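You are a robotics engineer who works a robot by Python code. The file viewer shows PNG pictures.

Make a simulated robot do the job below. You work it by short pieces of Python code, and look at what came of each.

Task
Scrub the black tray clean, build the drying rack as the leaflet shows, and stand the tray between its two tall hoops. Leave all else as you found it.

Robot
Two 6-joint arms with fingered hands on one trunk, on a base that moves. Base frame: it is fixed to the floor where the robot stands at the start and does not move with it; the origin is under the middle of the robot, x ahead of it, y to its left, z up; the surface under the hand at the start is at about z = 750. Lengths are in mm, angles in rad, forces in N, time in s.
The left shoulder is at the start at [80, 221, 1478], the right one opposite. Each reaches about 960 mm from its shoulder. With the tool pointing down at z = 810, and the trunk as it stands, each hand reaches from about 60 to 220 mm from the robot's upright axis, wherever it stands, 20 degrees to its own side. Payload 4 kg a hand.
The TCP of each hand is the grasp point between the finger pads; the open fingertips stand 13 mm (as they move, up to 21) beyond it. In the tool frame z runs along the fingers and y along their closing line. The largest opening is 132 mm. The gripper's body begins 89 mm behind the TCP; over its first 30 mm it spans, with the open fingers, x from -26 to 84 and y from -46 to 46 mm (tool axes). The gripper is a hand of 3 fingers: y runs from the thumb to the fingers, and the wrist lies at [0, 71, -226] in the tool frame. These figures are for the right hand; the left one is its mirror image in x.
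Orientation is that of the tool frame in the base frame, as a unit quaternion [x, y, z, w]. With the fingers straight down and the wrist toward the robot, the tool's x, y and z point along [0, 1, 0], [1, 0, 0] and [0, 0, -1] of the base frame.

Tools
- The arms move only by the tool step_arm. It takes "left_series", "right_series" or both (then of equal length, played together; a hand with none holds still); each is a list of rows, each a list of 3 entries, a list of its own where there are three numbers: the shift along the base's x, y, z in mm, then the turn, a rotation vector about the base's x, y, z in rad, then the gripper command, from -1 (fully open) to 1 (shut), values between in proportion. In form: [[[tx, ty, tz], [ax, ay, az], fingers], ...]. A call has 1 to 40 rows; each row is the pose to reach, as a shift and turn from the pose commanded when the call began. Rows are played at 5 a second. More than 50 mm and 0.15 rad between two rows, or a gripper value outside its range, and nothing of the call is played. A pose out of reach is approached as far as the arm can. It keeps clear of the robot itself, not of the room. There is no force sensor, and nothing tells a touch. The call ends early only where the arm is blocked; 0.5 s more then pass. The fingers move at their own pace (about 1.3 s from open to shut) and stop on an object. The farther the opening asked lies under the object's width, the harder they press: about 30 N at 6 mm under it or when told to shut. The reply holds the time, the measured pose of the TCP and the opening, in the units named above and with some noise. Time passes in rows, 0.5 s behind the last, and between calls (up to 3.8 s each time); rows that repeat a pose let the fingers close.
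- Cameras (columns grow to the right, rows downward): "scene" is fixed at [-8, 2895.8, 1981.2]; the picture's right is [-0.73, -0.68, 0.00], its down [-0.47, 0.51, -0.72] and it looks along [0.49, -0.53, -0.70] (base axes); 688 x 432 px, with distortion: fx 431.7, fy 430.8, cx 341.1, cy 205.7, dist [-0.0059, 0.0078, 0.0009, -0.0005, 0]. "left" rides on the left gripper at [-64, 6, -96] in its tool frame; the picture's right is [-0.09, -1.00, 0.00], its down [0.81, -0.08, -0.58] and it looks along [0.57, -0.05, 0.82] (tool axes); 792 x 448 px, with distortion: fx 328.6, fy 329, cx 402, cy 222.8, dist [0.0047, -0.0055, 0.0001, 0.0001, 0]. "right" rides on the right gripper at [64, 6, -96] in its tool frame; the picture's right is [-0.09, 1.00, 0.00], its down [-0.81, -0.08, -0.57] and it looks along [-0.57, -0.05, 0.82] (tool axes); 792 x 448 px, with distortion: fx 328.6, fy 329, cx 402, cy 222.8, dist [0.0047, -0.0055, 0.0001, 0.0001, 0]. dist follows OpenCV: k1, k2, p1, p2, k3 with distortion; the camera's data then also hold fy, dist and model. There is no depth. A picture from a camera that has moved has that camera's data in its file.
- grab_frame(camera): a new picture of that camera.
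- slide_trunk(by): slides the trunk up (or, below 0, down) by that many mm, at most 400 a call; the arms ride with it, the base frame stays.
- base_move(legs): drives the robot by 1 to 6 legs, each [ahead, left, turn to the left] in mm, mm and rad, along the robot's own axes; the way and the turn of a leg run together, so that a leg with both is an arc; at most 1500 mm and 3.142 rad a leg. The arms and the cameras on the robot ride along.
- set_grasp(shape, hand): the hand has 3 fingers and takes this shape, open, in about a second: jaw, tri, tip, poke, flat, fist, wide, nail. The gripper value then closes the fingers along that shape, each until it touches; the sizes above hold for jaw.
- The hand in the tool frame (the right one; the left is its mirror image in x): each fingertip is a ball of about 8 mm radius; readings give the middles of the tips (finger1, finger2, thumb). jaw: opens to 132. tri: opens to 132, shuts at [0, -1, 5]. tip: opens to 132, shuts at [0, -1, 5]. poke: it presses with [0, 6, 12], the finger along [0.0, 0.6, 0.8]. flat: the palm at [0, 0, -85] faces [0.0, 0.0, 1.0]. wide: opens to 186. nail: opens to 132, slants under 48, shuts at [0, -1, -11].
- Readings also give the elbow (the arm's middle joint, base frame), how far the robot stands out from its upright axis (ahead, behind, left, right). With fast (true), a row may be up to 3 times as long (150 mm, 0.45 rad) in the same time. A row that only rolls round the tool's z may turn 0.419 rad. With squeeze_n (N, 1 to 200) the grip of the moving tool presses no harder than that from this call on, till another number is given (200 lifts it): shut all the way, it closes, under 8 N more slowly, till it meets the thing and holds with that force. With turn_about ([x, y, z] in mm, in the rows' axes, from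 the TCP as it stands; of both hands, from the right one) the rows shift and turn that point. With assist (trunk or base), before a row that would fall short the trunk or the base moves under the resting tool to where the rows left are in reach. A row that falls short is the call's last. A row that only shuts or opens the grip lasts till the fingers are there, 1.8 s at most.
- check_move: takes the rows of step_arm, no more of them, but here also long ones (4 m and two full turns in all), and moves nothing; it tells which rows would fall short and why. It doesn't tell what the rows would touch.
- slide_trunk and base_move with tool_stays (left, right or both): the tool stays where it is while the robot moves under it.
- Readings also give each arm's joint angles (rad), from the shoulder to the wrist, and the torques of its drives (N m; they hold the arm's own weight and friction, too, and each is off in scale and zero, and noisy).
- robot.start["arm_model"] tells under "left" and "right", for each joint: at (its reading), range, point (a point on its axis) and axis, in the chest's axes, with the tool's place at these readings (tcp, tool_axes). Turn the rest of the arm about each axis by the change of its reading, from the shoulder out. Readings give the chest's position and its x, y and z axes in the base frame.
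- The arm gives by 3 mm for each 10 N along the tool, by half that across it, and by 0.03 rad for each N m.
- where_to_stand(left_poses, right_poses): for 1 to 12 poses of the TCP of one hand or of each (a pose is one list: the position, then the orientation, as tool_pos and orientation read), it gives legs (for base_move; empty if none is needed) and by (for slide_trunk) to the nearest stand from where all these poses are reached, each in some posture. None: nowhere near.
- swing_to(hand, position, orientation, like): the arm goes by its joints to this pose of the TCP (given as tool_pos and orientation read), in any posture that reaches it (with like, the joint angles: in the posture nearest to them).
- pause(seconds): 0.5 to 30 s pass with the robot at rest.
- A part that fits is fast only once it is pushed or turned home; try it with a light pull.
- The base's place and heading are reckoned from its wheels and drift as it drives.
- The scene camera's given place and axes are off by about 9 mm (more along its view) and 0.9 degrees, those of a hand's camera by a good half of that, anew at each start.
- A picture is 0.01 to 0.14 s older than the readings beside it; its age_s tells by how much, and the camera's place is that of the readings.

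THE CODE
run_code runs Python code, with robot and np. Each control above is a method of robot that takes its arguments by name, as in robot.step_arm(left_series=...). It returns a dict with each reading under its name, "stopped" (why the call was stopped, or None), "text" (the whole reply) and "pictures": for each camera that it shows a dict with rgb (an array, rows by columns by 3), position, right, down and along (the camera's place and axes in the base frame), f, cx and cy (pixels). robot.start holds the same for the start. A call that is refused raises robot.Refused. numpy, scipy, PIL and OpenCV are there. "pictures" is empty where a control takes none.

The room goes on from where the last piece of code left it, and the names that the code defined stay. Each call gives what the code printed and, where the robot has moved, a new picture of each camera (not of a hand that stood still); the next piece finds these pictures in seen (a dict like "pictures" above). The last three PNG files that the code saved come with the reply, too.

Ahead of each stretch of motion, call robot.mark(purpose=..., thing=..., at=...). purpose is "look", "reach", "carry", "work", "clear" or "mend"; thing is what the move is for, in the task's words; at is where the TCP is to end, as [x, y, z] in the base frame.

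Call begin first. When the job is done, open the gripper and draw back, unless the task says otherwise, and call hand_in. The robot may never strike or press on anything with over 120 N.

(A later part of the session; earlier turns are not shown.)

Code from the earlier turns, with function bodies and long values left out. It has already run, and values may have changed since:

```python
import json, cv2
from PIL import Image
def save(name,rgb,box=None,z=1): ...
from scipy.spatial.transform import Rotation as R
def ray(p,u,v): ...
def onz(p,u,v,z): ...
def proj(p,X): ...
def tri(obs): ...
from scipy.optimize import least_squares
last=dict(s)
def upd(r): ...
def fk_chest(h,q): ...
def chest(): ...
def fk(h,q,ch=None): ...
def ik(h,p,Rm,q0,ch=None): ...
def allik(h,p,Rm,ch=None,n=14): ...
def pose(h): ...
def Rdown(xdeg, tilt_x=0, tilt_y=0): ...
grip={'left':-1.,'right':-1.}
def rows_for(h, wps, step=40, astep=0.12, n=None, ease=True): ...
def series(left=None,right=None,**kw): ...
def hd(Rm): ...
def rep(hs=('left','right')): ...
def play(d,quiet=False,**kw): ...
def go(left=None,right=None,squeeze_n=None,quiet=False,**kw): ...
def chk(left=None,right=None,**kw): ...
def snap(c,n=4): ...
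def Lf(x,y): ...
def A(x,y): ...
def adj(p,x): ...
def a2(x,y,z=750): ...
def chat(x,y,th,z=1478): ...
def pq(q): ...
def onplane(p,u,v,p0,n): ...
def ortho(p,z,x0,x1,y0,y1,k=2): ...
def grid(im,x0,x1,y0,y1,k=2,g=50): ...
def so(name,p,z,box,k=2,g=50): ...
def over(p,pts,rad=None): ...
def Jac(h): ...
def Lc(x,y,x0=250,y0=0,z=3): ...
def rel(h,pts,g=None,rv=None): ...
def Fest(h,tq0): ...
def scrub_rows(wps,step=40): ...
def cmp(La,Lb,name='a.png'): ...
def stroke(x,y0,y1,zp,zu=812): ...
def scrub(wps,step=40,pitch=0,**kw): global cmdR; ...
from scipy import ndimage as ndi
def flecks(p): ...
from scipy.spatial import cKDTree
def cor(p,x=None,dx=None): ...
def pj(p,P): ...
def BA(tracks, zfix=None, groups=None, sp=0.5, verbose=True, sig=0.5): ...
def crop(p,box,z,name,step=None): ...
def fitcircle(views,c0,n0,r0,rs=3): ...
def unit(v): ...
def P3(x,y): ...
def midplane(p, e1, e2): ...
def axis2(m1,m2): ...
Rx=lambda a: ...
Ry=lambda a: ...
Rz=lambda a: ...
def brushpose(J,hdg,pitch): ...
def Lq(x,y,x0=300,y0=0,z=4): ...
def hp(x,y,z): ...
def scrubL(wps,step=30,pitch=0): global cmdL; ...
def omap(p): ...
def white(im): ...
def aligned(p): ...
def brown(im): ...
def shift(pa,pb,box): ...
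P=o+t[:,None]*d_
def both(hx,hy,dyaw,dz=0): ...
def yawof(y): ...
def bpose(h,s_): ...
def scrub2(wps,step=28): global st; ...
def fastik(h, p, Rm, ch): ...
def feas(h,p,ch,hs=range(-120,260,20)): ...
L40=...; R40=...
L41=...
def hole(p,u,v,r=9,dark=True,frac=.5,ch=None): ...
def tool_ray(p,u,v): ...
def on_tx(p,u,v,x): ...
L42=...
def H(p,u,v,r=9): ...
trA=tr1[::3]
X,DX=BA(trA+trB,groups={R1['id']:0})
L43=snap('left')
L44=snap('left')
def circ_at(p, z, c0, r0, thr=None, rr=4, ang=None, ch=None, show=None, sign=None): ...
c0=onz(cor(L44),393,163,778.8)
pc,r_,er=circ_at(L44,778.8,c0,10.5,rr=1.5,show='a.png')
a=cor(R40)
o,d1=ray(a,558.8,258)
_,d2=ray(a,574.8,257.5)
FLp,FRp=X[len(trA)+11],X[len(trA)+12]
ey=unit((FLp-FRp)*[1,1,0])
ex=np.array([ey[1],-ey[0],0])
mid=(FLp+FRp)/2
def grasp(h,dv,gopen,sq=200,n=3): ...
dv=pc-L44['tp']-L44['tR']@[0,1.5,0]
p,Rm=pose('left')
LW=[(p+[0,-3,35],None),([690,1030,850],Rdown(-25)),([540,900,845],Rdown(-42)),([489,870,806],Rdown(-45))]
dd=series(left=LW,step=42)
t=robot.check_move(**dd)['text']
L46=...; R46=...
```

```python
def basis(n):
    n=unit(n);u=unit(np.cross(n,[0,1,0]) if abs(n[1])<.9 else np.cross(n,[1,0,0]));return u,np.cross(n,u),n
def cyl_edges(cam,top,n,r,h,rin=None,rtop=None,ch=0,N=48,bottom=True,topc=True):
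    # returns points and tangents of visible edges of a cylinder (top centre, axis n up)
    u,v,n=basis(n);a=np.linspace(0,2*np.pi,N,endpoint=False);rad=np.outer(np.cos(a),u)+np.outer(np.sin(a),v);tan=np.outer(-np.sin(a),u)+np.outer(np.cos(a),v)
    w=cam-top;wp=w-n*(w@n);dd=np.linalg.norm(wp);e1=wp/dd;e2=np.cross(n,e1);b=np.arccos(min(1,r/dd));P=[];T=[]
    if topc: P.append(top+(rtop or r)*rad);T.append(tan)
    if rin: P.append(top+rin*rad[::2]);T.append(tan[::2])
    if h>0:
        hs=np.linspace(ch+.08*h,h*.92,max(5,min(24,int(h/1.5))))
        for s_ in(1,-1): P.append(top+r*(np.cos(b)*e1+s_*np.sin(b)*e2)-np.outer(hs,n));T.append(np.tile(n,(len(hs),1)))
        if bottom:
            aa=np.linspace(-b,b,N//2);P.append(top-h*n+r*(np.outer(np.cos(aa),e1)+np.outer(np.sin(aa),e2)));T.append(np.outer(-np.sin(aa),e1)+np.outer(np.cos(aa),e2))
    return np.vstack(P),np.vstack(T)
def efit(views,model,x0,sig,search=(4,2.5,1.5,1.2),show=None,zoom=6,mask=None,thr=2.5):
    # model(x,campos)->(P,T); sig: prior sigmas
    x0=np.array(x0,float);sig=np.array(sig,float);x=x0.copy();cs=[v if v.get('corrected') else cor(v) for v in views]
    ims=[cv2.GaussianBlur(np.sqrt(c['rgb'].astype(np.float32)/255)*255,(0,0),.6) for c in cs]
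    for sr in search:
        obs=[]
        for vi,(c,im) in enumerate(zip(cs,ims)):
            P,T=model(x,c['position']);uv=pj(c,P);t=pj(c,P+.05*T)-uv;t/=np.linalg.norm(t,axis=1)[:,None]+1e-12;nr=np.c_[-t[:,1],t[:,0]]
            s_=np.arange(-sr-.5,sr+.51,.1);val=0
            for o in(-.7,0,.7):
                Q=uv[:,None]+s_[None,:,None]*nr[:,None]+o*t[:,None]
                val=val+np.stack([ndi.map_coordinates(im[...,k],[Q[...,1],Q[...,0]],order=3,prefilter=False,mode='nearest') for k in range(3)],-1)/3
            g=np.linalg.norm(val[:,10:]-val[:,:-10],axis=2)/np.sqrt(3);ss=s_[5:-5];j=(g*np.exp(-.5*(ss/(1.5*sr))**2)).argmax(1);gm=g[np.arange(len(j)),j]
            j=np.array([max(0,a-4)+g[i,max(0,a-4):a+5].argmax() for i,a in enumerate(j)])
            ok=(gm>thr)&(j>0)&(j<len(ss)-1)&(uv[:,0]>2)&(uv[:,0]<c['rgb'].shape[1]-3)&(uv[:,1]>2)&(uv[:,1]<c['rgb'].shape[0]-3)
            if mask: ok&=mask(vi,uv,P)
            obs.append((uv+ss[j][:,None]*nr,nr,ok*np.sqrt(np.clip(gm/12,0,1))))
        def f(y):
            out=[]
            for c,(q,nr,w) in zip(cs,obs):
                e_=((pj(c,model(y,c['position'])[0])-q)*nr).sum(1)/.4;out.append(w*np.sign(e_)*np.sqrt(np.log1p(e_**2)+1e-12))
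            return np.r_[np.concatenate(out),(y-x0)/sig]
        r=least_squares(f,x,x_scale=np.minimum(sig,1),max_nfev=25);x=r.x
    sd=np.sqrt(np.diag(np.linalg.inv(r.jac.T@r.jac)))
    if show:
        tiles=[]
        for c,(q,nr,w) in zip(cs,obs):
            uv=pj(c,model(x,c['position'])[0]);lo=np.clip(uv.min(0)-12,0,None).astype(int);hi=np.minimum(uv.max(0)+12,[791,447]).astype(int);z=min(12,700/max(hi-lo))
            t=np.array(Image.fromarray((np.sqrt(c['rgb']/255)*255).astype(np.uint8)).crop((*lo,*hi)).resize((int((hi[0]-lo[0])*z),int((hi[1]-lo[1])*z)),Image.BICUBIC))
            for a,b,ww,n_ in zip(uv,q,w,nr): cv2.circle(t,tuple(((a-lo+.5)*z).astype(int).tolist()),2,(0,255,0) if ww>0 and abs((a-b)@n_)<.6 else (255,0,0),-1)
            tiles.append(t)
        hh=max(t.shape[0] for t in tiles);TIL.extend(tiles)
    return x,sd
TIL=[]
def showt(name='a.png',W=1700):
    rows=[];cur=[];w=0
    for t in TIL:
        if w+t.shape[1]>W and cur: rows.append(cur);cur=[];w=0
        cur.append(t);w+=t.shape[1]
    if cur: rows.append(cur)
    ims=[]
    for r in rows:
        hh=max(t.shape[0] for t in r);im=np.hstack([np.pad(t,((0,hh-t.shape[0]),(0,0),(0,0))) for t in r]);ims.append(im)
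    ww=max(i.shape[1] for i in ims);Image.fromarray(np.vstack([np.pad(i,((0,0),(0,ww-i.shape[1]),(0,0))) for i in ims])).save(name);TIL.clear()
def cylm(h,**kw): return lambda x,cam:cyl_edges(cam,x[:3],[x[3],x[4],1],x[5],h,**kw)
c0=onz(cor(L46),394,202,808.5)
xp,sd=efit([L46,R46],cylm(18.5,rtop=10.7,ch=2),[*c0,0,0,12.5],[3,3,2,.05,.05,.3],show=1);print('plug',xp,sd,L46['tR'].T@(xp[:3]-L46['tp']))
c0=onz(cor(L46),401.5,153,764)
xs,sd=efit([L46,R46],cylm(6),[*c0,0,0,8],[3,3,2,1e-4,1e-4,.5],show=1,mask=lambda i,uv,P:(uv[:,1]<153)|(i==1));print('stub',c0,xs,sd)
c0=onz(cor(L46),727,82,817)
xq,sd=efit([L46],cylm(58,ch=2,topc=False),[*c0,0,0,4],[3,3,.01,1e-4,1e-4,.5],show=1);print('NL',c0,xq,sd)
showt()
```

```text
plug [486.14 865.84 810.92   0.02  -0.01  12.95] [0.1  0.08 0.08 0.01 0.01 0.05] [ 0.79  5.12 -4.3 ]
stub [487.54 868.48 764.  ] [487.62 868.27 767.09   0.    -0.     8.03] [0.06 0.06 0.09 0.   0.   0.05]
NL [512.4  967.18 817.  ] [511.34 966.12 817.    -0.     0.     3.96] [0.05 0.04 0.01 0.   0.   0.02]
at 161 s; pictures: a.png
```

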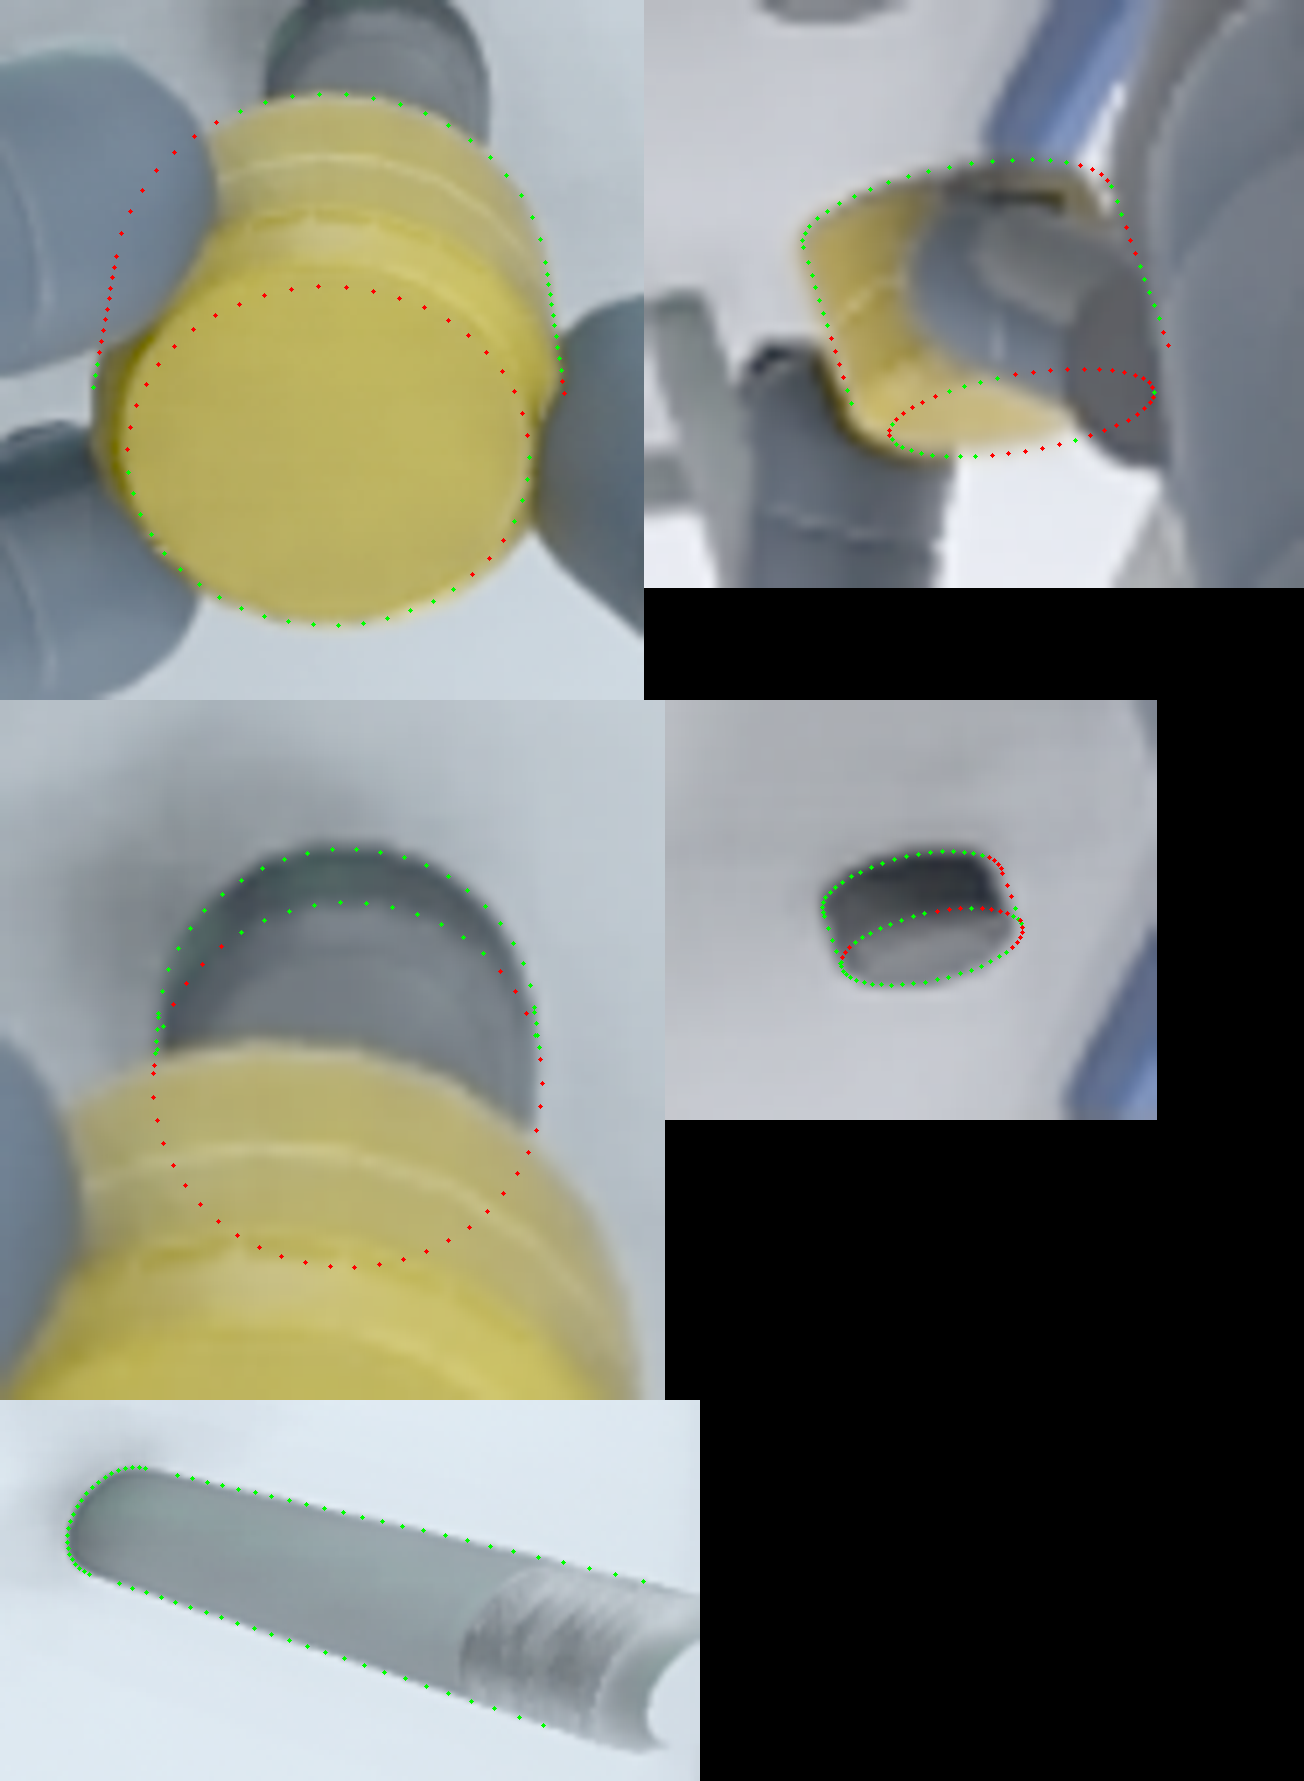

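```python
tq0=np.array(last['left_joint torques'])
play(rel('left',[[1.7,2.3,-12],[1.7,2.3,-21],[1.7,2.3,-25],[1.7,2.3,-28],[1.7,2.3,-31],[1.7,2.3,-33]]),squeeze_n=25)
print(Fest('left',tq0),last['left_fingertips'])
L47=snap('left');R47=snap('right')
xp2,sd=efit([L47,R47],cylm(18.5,rtop=11.3,ch=2),[*(L47['tp']+L47['tR']@[.8,5.1,-4.3]),0,0,12.9],[3,3,2,.05,.05,.3],show=1);print('plug',xp2,L47['tR'].T@(xp2[:3]-L47['tp']));showt()
crop(R47,(510,210,630,330),8,'b.png')
```

```text
left [490.7 870.4 775.6] head -45.0 z [-0.002, -0.006, -1.0] gap 18.1 q [-0.698, -0.506, 0.0, 2.042, -0.691, -1.587, -1.492] tq [-0.38, 0.17, -0.73, 4.3, -0.02, 0.31, 0.04]
(array([-4.17,  0.06,  8.01]), array([-1718.99,    -1.22,     5.47,     4.71,   156.3 ,  -364.52])) [[-12.7, 15.6, 5.1], [12.0, 15.5, 5.5], [0.3, -16.5, 3.2]]
plug [488.5  868.01 779.85  -0.     0.01  13.37] [ 0.14  3.26 -4.23]
at 163 s; pictures: scene, left, a.png, b.png
```

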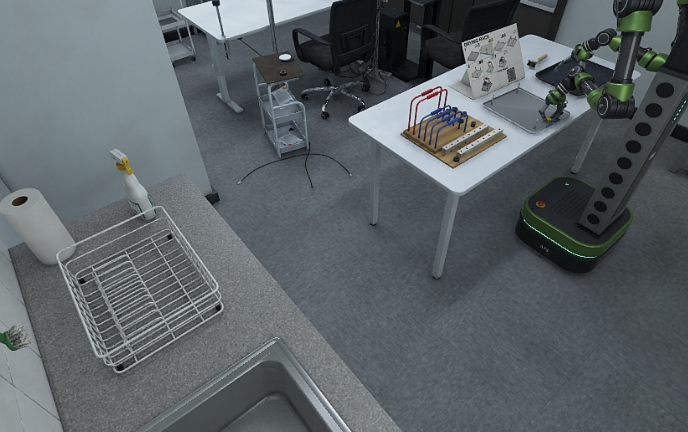

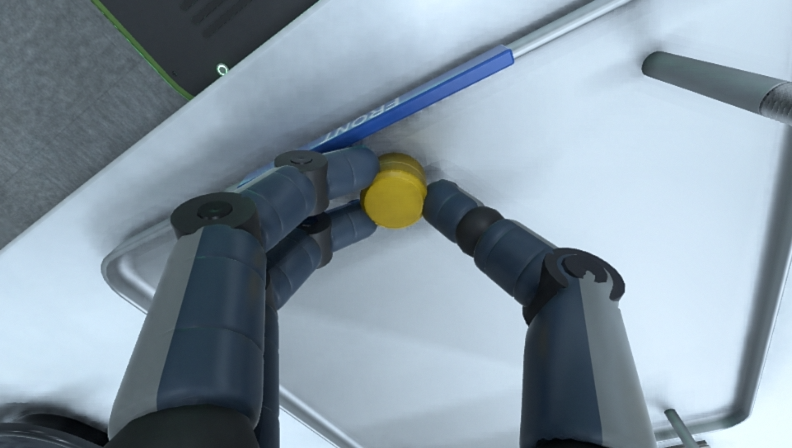

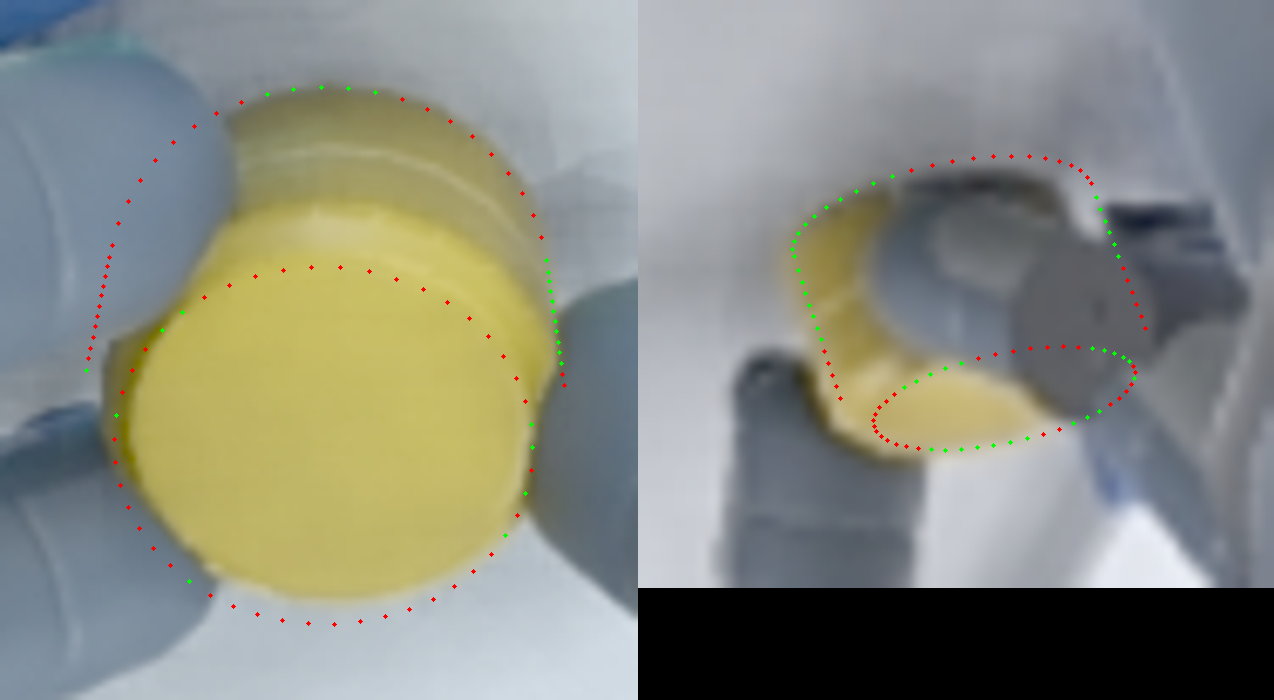

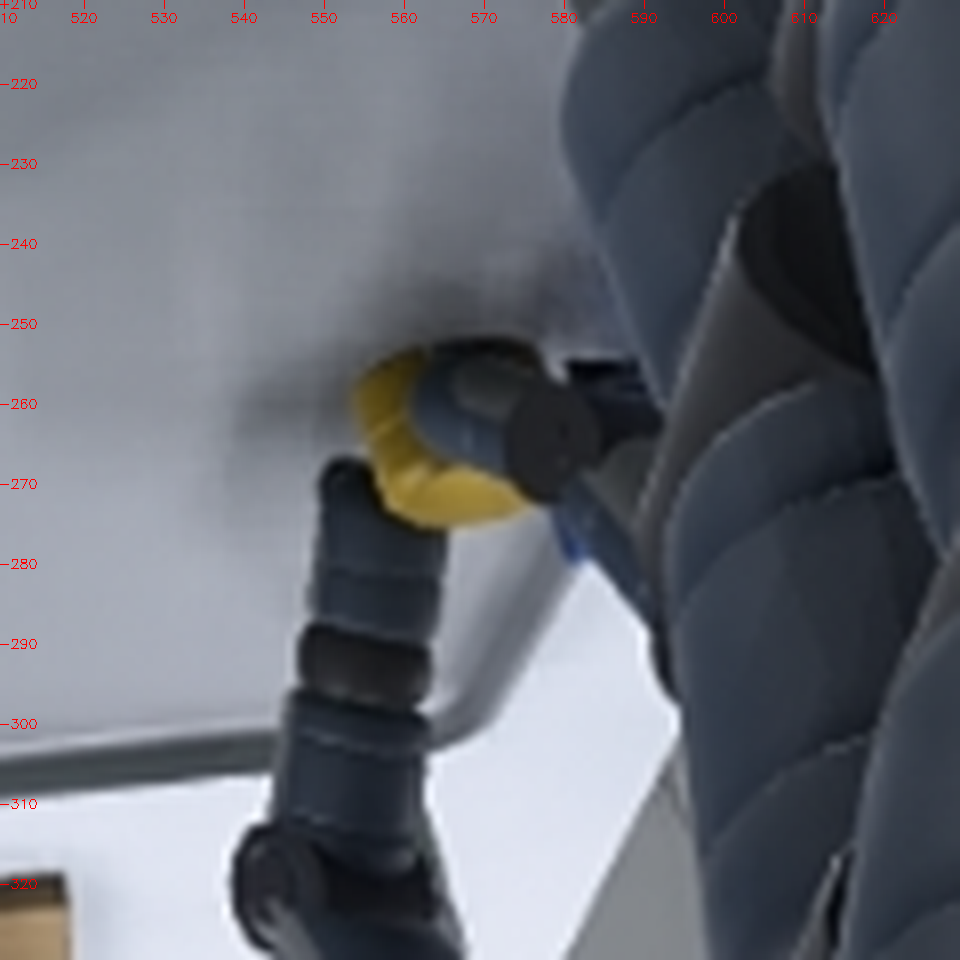

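```python
robot.mark(purpose='work',thing='yellow plug',at=[490,870,773])
play(rel('left',[[0,-.7,-2],[0,-.7,-3.5],[0,-.7,-3.5]]));print(Fest('left',tq0))
L48=snap('left');R48=snap('right')
play(rel('left',[[0,0,4],[0,0,8.5]]));print(Fest('left',tq0))
L49=snap('left');R49=snap('right')
for p in(R47,R48,R49): print(shift(R46,p,(575,275,592,300)),shift(R46,p,(280,235,320,310)),shift(R46,p,(500,290,545,315)),shift(R46,p,(556,312,572,335)))
Image.fromarray(np.hstack([crop(p,(535,235,600,335),8,None) for p in(R47,R48,R49)])).save('a.png')
Image.fromarray(np.hstack([crop(p,(345,130,445,245),5,None) for p in(L47,L48,L49)])).save('b.png')
```

```text
left [490.6 869.6 774.4] head -45.0 z [-0.002, -0.004, -1.0] gap 17.9 q [-0.7, -0.504, 0.0, 2.037, -0.693, -1.585, -1.489] tq [-0.54, 1.17, -0.24, 3.09, 0.54, 0.99, 0.37]
(array([-6.36,  2.76, 14.43]), array([-1457.14,    -6.51,     9.07,    12.62,   300.41, -1019.77]))
left [490.7 871.9 775.1] head -45.2 z [-0.004, -0.005, -1.0] gap 17.9 q [-0.698, -0.506, 0.0, 2.042, -0.689, -1.59, -1.496] tq [-1.18, 2.24, -0.59, 8.97, -1.05, 0.19, 0.16]
(array([-2.2 ,  0.61, -6.64]), array([-360.56,  -12.3 ,   -8.44,  -10.08,  111.13, 2112.08]))
Traceback (most recent call last):
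  File "code87", line 6, in <module>
    for p in(R47,R48,R49): print(shift(R46,p,(575,275,592,300)),shift(R46,p,(280,235,320,310)),shift(R46,p,(500,290,545,315)),shift(R46,p,(556,312,572,335)))
                                                                                                                              ~~~~~^^^^^^^^^^^^^^^^^^^^^^^^^
  File "code63", line 3, in shift
    _,W=cv2.findTransformECC(a,b,np.eye(2,3,dtype=np.float32),cv2.MOTION_TRANSLATION,(3,200,1e-6),None,5);return W[:,2]
        ~~~~~~~~~~~~~~~~~~~~^^^^^^^^^^^^^^^^^^^^^^^^^^^^^^^^^^^^^^^^^^^^^^^^^^^^^^^^^^^^^^^^^^^^^^^^^^^^^
cv2.error: OpenCV(4.12.0) /io/opencv/modules/video/src/ecc.cpp:589: error: (-7:Iterations do not converge) The algorithm stopped before its convergence. The correlation is going to be minimized. Images may be uncorrelated or non-overlapped in function 'findTransformECC'
at 164 s; pictures: scene
```

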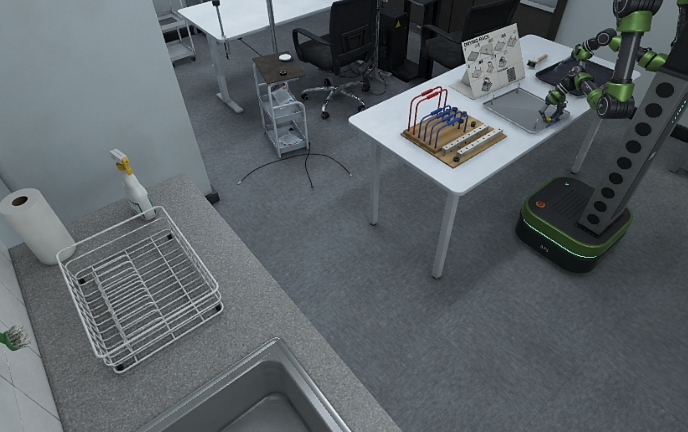

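```python
robot.mark(purpose='clear',thing='yellow plug',at=[490,872,830])
play(rel('left',[[0,0,-3],[0,0,-3],[0,0,0],[0,0,18]],g=[.72,.55,.45,.4]),quiet=True)
L50=snap('left');R50=snap('right')
robot.mark(purpose='reach',thing='spacer',at=[750,1146,780])
LW=[([520,895,845],Rdown(-42),.4),([700,1080,850],Rdown(-22),.4),([750,1145,818],Rdown(-20),.4)]
p,Rm=pose('right');RW=[(p+[-16,-4,0],Rz(4)@Rm)]
dd=series(left=LW,right=RW,step=42); t=robot.check_move(**dd)['text']; print(t)
if t.startswith('every'):
    play(dd);L51=snap('left');R51=snap('right')
    crop(L50,(320,100,480,260),5,'a.png')
```

```text
every row is in reach
left fingertips at the last pose, as now bent (base frame): [[730.0, 1122.0, 813.0], [753.0, 1116.0, 813.0], [761.0, 1171.0, 815.0]]
right fingertips at the last pose, as now bent (base frame): [[464.0, 572.0, 856.0], [471.0, 593.0, 865.0], [609.0, 536.0, 862.0]]
left [ 751.4 1144.3  818.6] head -20.1 z [0.002, -0.0, -1.0] gap 39.6 q [0.424, 0.113, 0.0, 1.613, -0.571, -1.316, -2.159] tq [-0.69, 10.83, -0.65, 6.53, -0.27, 0.04, -0.1]
right [536.4 559.3 865.4] head -108.5 z [0.109, 0.359, -0.927] gap 131.9 q [0.0, -0.492, 0.0, 2.25, 0.218, -1.011, -2.883] tq [-0.4, 1.26, 0.46, 11.2, 0.24, 0.48, -0.21]
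at 169 s; pictures: scene, right, left, a.png
```

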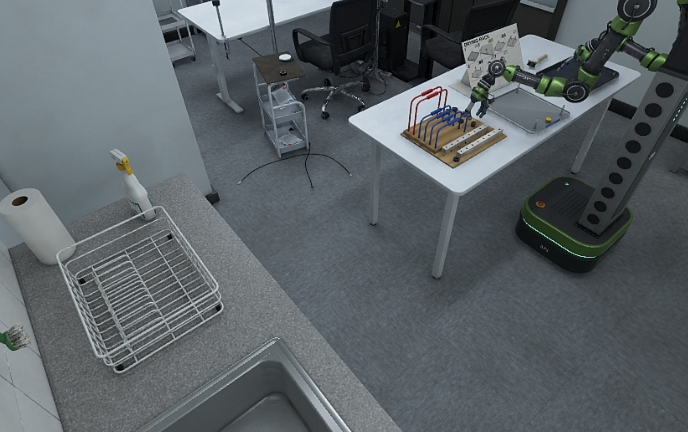

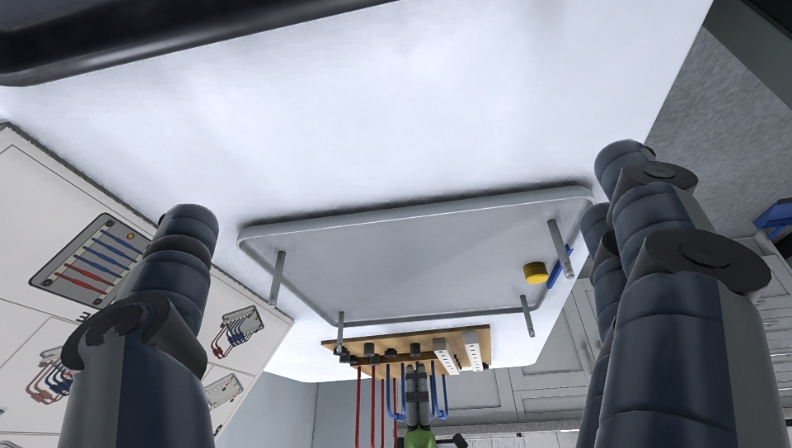

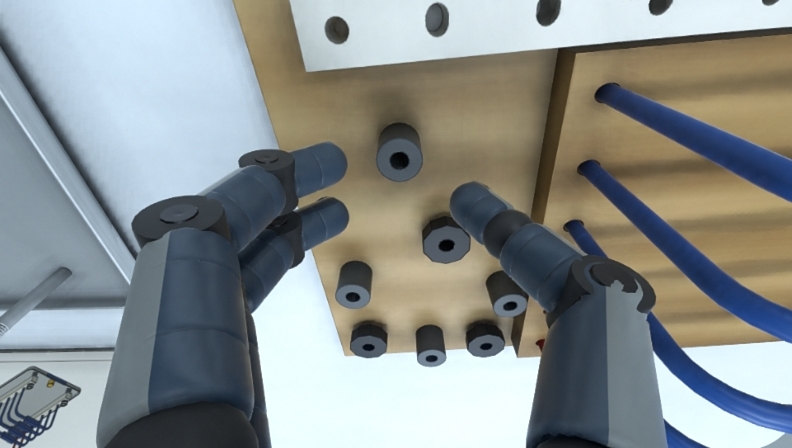

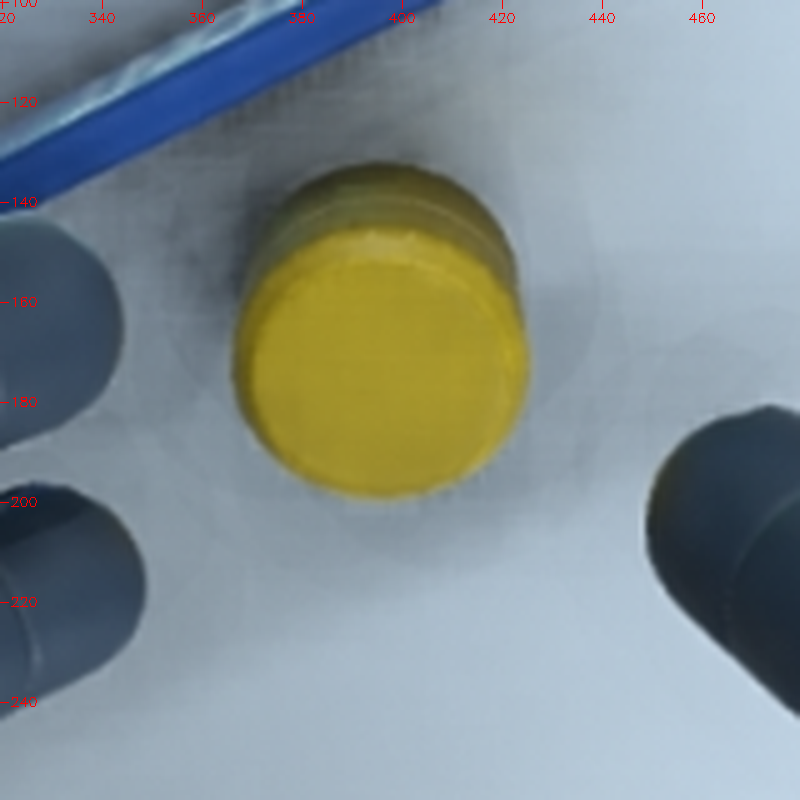

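```python
POST={}
def postm(x,cam): return cyl_edges(cam,x[:3],[0,0,1],x[3],57.5,ch=2,rtop=2.8,N=24)
for k,c0,vs in(('FL',[779.1,902.9,817],[L40,R40,R51]),('FR',[732.8,709.5,817],[L40,R40,R51,L46]),('NL',[511.6,966.4,817],[L46,L50,R40,R51]),('NR',[464.9,772.7,817],[R51])):
    x,sd=efit(vs,postm,[*c0,3.95],[2,2,1 if k!='NR' else .05,.1],show=1,search=(3,2,1.2));print(k,x,sd);POST[k]=x[:3]
showt()
spm=lambda x,cam:cyl_edges(cam,x[:3],[x[3],x[4],1],x[5],x[7],rin=x[6])
x,sd=efit([L51,L44,L43,L41],spm,[750,1145.6,782.3,0,0,11,4.3,22],[2,2,2,1e-4,1e-4,1,1,2],show=1,search=(3,2,1.2));print(x,sd);showt('b.png')
P=POST;print(np.linalg.norm(P['FL']-P['FR']),np.linalg.norm(P['NL']-P['NR']),np.linalg.norm(P['FL']-P['NL']),np.linalg.norm(P['FR']-P['NR']))
```

```text
FL [779.56 902.58 817.51   3.86] [0.09 0.06 0.12 0.04]
FR [733.11 708.27 816.95   3.92] [0.05 0.05 0.09 0.03]
NL [512.44 966.97 816.65   4.02] [0.05 0.05 0.08 0.02]
NR [465.99 769.71 817.     3.92] [0.06 0.28 0.05 0.05]
Traceback (most recent call last):
  File "code89", line 7, in <module>
    x,sd=efit([L51,L44,L43,L41],spm,[750,1145.6,782.3,0,0,11,4.3,22],[2,2,2,1e-4,1e-4,1,1,2],show=1,search=(3,2,1.2));print(x,sd);showt('b.png')
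         ~~~~^^^^^^^^^^^^^^^^^^^^^^^^^^^^^^^^^^^^^^^^^^^^^^^^^^^^^^^^^^^^^^^^^^^^^^^^^^^^^^^^^^^^^^^^^^^^^^^^^^^^^^^^
  File "code85", line 37, in efit
    r=least_squares(f,x,x_scale=np.minimum(sig,1),max_nfev=25);x=r.x
  File "code85", line 35, in f
    e_=((pj(c,model(y,c['position'])[0])-q)*nr).sum(1)/.4;out.append(w*np.sign(e_)*np.sqrt(np.log1p(e_**2)+1e-12))
         ~~~~~~~~~~~~~~~~~~~~~~~~~~~~~~~^~
ValueError: operands could not be broadcast together with shapes (126,2) (124,2)
at 169 s; pictures: none, as the robot has not moved
```

```python
def cyl_edges(cam,top,n,r,h,rin=None,rtop=None,ch=0,N=48,bottom=True,topc=True,ns=16):
    u,v,n=basis(n);a=np.linspace(0,2*np.pi,N,endpoint=False);rad=np.outer(np.cos(a),u)+np.outer(np.sin(a),v);tan=np.outer(-np.sin(a),u)+np.outer(np.cos(a),v)
    w=cam-top;wp=w-n*(w@n);dd=np.linalg.norm(wp);e1=wp/dd;e2=np.cross(n,e1);b=np.arccos(min(1,r/dd));P=[];T=[]
    if topc: P.append(top+(rtop or r)*rad);T.append(tan)
    if rin: P.append(top+rin*rad[::2]);T.append(tan[::2])
    if h>0:
        hs=np.linspace(ch+.08*h,h*.92,ns)
        for s_ in(1,-1): P.append(top+r*(np.cos(b)*e1+s_*np.sin(b)*e2)-np.outer(hs,n));T.append(np.tile(n,(len(hs),1)))
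        if bottom:
            aa=np.linspace(-b,b,N//2);P.append(top-h*n+r*(np.outer(np.cos(aa),e1)+np.outer(np.sin(aa),e2)));T.append(np.outer(-np.sin(aa),e1)+np.outer(np.cos(aa),e2))
    return np.vstack(P),np.vstack(T)
TIL.clear()
for v in(L51,L44,L43,L42):
    c0=np.array([750,1145.6,782.3]);uv=pj(cor(v),c0)[0];c0=onz(cor(v),*hole(v,*uv,14)[:2],782.3)
    x,sd=efit([v],spm,[*c0,0,0,11,4.3,22],[2,2,.001,1e-4,1e-4,1,1,2],show=1,search=(3,2,1.2));print(x,sd)
showt('b.png')
P=POST;print(np.linalg.norm(P['FL']-P['FR']),np.linalg.norm(P['NL']-P['NR']),np.linalg.norm(P['FL']-P['NL']),np.linalg.norm(P['FR']-P['NR']))
```

```text
[ 749.88 1144.28  782.3     0.      0.     11.03    4.36   22.17] [0.04 0.03 0.   0.   0.   0.03 0.04 0.25]
[ 750.05 1144.    782.3     0.      0.     10.85    4.43   23.37] [0.04 0.03 0.   0.   0.   0.03 0.05 0.41]
[ 751.16 1145.98  782.3     0.     -0.     10.94    4.35   22.27] [0.03 0.02 0.   0.   0.   0.02 0.04 0.18]
[ 749.73 1146.29  782.3     0.     -0.     10.93    4.31   21.94] [0.04 0.03 0.   0.   0.   0.03 0.05 0.17]
199.7857119156347 202.65906988009533 274.7784310845256 274.09921529098875
at 169 s; pictures: b.png
```

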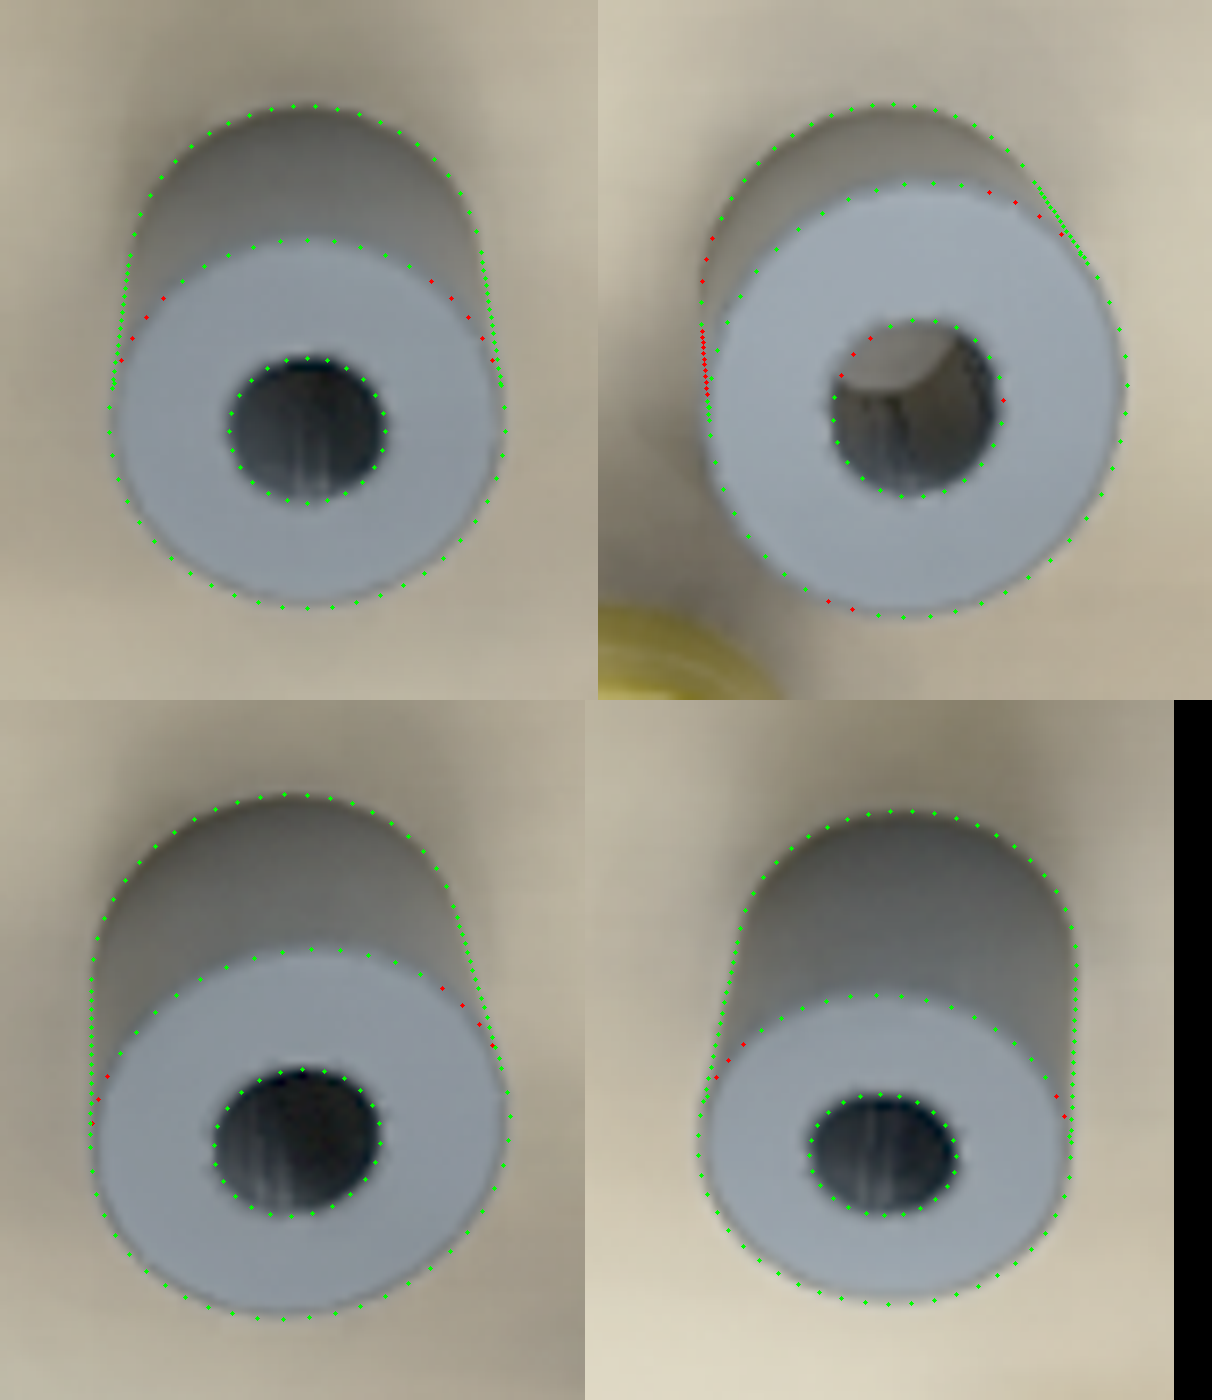

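```python
POST['NR']=POST['FR']+POST['NL']-POST['FL'];POST['NR'][2]=817
def find_top(v,c0,m=spm,x0=(11,4.35,22),show=1):
    c0=np.array(c0,float);uv=pj(cor(v),c0)[0];c1=onz(cor(v),*hole(v,*uv,14)[:2],c0[2])
    x,sd=efit([v],m,[*c1,0,0,*x0],[2,2,.001,1e-4,1e-4,.2,.2,1],show=show,search=(3,2,1.2));return x[:3]
def pick(v,c,depth,gopen,sq,yoff=3.3):
    dv=c-v['tp']-v['tR']@[0,yoff,0];dv[2]=c[2]-depth+5-v['tp'][2]
    grasp('left',dv,gopen,sq);print(last['left_fingertips'])
def carry(wps,step=42,**kw):
    dd=series(left=wps,step=step); t=robot.check_move(**dd)['text']
    if not t.startswith('every'): print(t);raise Exception('unreachable')
    return play(dd,**kw)
def align(post,ztool=-3,hgt=22,m=None,x0=(11,4.35,22),yoff=3.3,use_right=True):
    global LA,RA
    LA=snap('left');RA=snap('right');TIL.clear()
    c0=LA['tp']+LA['tR']@[0,yoff,ztool];uv=pj(cor(LA),c0)[0];c0=onz(cor(LA),*hole(LA,*uv,16)[:2],c0[2])
    x,sd=efit([LA],m or spm,[*c0,0,0,*x0],[2,2,1,.05,.05,.05,.1,.3],show=1,search=(3,2,1.2))
    cl=cor(LA);puv=pj(cl,[x[:3]-[0,0,k] for k in np.linspace(0,hgt,8)]);rp=x0[0]*329/np.linalg.norm(x[:3]-cl['position'])+3
    mk=lambda i,uv,P:(cKDTree(puv).query(uv)[0]>rp)|(i>0)
    q1,_=efit([LA],postm,[*POST[post],3.95],[2,2,.01,.05],show=1,search=(5,3,2,1.2),mask=mk)
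    bot=x[:3]-unit([x[3],x[4],1])*hgt
    print('part top',x[:3],'tilt',np.degrees(x[3:5]),'tool',LA['tR'].T@(x[:3]-LA['tp']),'bottom',bot);print('post',q1[:3],'d',q1[:3]-bot)
    return x,bot,q1[:3]
c=find_top(L51,[750,1145,782.3],show=0)
pick(L51,c,8,.5,12)
robot.mark(purpose='carry',thing='spacer',at=[*POST['FL'][:2],779])
p,Rm=pose('left');Rp=Rdown(-20)
carry([(p+[0,-3,45],None),([770,1020,860],Rp),(POST['FL']+[0,0,31]-Rp@[0,3.3,0],Rp)])
x,bot,q1=align('FL');showt()
u=pj(cor(RA),POST['FL'])[0].astype(int);crop(RA,(u[0]-40,u[1]-50,u[0]+40,u[1]+40),9,'b.png')
```

```text
left [ 750.7 1148.3  779.3] head -20.1 z [0.002, -0.0, -1.0] gap 14.0 q [0.433, 0.115, 0.0, 1.497, -0.588, -1.216, -2.101] tq [-0.88, 10.98, 0.06, 6.78, -0.22, 0.02, 0.01]
[[-11.4, 14.5, 5.4], [11.9, 13.8, 5.5], [-0.1, -13.7, 3.1]]
left [781.3 905.5 847.8] head -19.7 z [-0.006, 0.003, -1.0] gap 13.9 q [-0.126, 0.209, 0.0, 1.576, -0.703, -1.7, -1.758] tq [-0.96, 13.22, -0.79, 5.68, -0.28, -0.22, -0.01]
part top [781.   902.02 851.38] tilt [ 0.67 -2.77] tool [ 0.86  3.38 -3.59] bottom [780.74 903.08 829.41]
post [779.65 902.46 817.51] d [ -1.09  -0.62 -11.9 ]
at 175 s; pictures: scene, left, a.png, b.png
```

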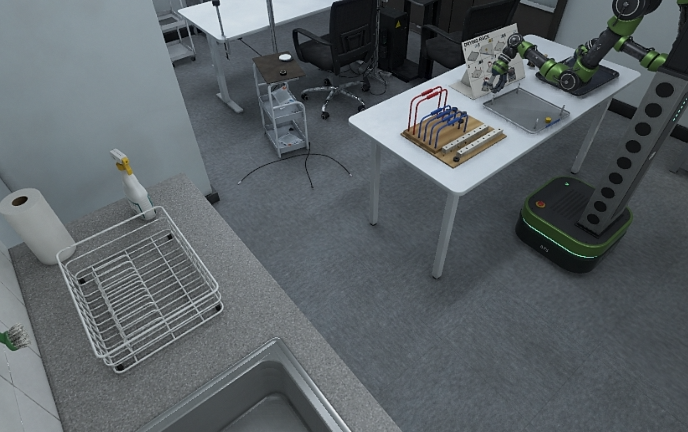

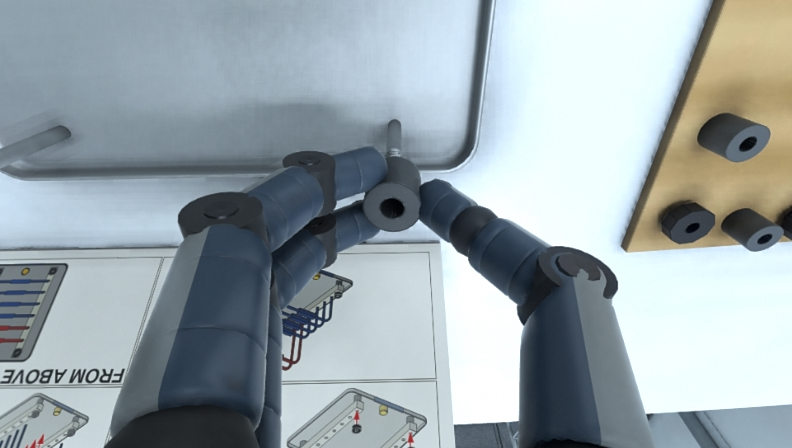

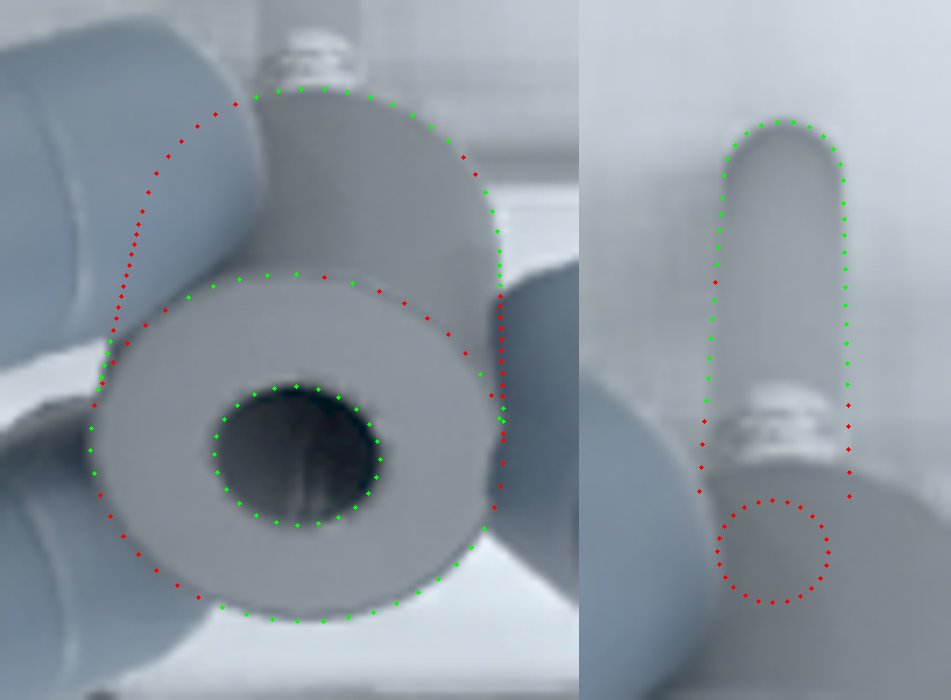

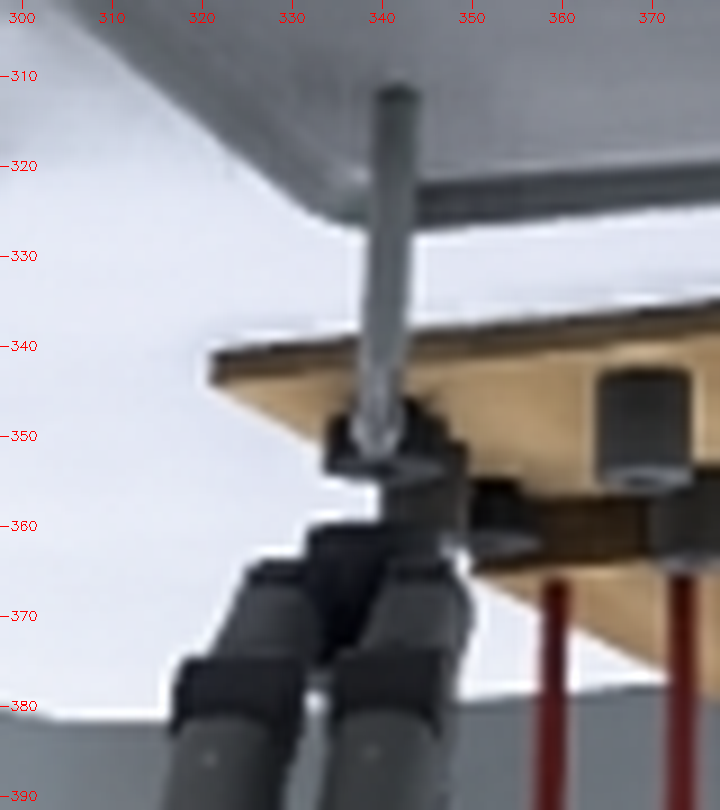

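```python
def engage(x,bot,q,depth=8,kt=.8,h='left',extra=(0,0,0)):
    n=unit([x[3],x[4],1]);rv=np.cross(n,[0,0,1])*kt;tp=LA['tp']
    sh=q-bot+np.array(extra);lat=np.array([sh[0],sh[1],0])+(R.from_rotvec(rv).apply(tp-bot)-(tp-bot));g=-sh[2]
    zs=[g*.4,g-2.5,g+.5,g+3.5,g+depth]
    tq=np.array(last[h+'_joint torques'])
    play(rel(h,[lat-[0,0,z] for z in zs],rv=[rv]*len(zs)));print('F',Fest(h,tq)[0])
def inhand(m=None,x0=(11,4.35,22),ztool=-3,yoff=3.3):
    global LB
    LB=snap('left');c0=LB['tp']+LB['tR']@[0,yoff,ztool];uv=pj(cor(LB),c0)[0];c0=onz(cor(LB),*hole(LB,*uv,16)[:2],c0[2])
    x,sd=efit([LB],m or spm,[*c0,0,0,*x0],[2,2,1.5,.05,.05,.05,.1,.3],show=1,search=(3,2,1.2));print('top',x[:3],'tilt',np.degrees(x[3:5]),'tool',LB['tR'].T@(x[:3]-LB['tp']));return x
engage(x,bot,q1);x=inhand();showt()
```

```text
left [779.4 905.9 828.8] head -19.8 z [0.006, -0.038, -0.999] gap 14.0 q [-0.106, 0.192, 0.0, 1.548, -0.663, -1.642, -1.726] tq [-0.6, 13.19, -0.31, 6.02, -0.23, -0.13, -0.03]
F [ 0.2  -0.59 -0.63]
top [779.37 902.69 831.34] tilt [ 0.1 -0.1] tool [ 1.1   3.11 -2.42]
at 177 s; pictures: scene, left, a.png
```

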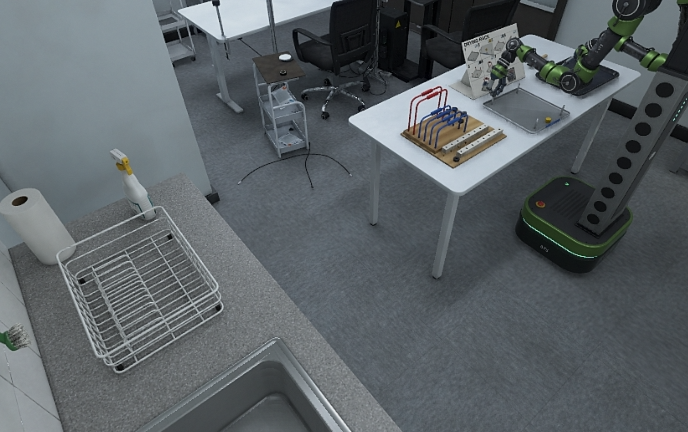

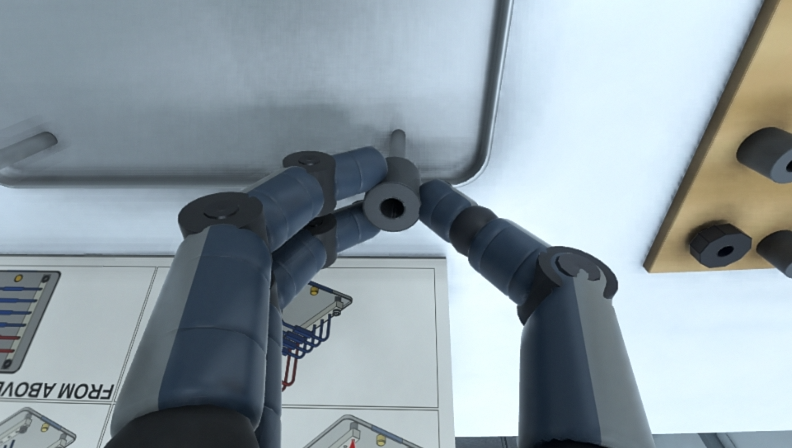

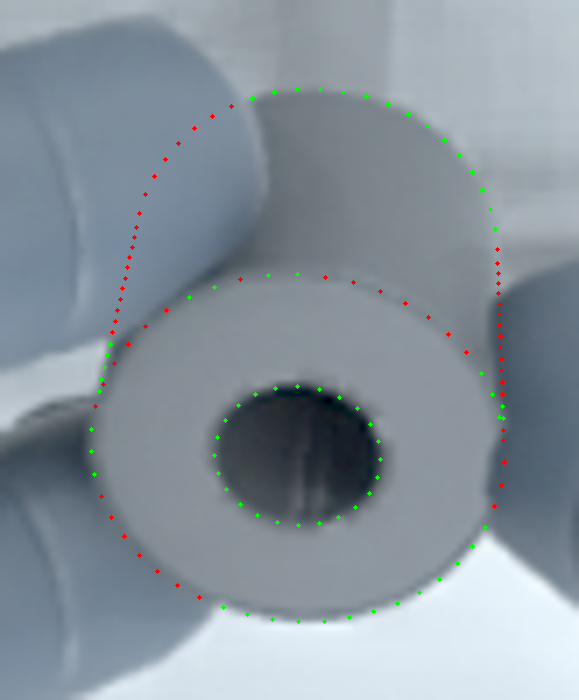

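```python
def seat_release(top_z,target=782.3,gopen=.52,up=62):
    d=top_z-target
    tq=np.array(last['left_joint torques'])
    play(rel('left',[[0,0,-d*.3],[0,0,-d*.62],[0,0,-d*.88],[0,0,-d]]));print('F',Fest('left',tq)[0])
    global LS;LS=snap('left')
    return [[[0,0,0],[0,0,0],.68],[[0,0,0],[0,0,0],gopen]]
def leave(pre,wps,step=42):
    dd=series(left=wps,step=step)
    dd['left_series']=pre+[[r[0],r[1],r[2]] for r in dd['left_series']]
    t=robot.check_move(**dd)['text']
    if not t.startswith('every'): print(t);raise Exception('unreachable')
    return play(dd)
pre=seat_release(x[2]);p,Rm=pose('left');grip['left']=.52
robot.mark(purpose='reach',thing='spacer',at=[831,1096,779])
leave(pre,[(p+[0,0,62],None,.5),([815,1020,848],Rdown(-22),.45),([831.5,1097,818],Rdown(-25),.45)],step=36)
L52=snap('left');R52=snap('right');c=find_top(L52,[830.5,1094,782.3]);print(c);showt()
```

```text
left [779.5 905.5 780.6] head -19.8 z [0.006, -0.038, -0.999] gap 13.9 q [-0.108, 0.195, 0.0, 1.403, -0.661, -1.529, -1.637] tq [-0.89, 11.97, -0.34, 5.72, -0.3, -0.24, -0.01]
F [1.5  0.19 0.38]
left [ 831.1 1097.6  818.9] head -25.0 z [0.0, 0.002, -1.0] gap 35.9 q [0.295, 0.291, 0.0, 1.375, -0.599, -1.292, -2.084] tq [-0.83, 13.75, -0.43, 6.16, -0.34, 0.05, -0.12]
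[ 831.02 1092.82  782.3 ]
at 182 s; pictures: scene, left, a.png
```

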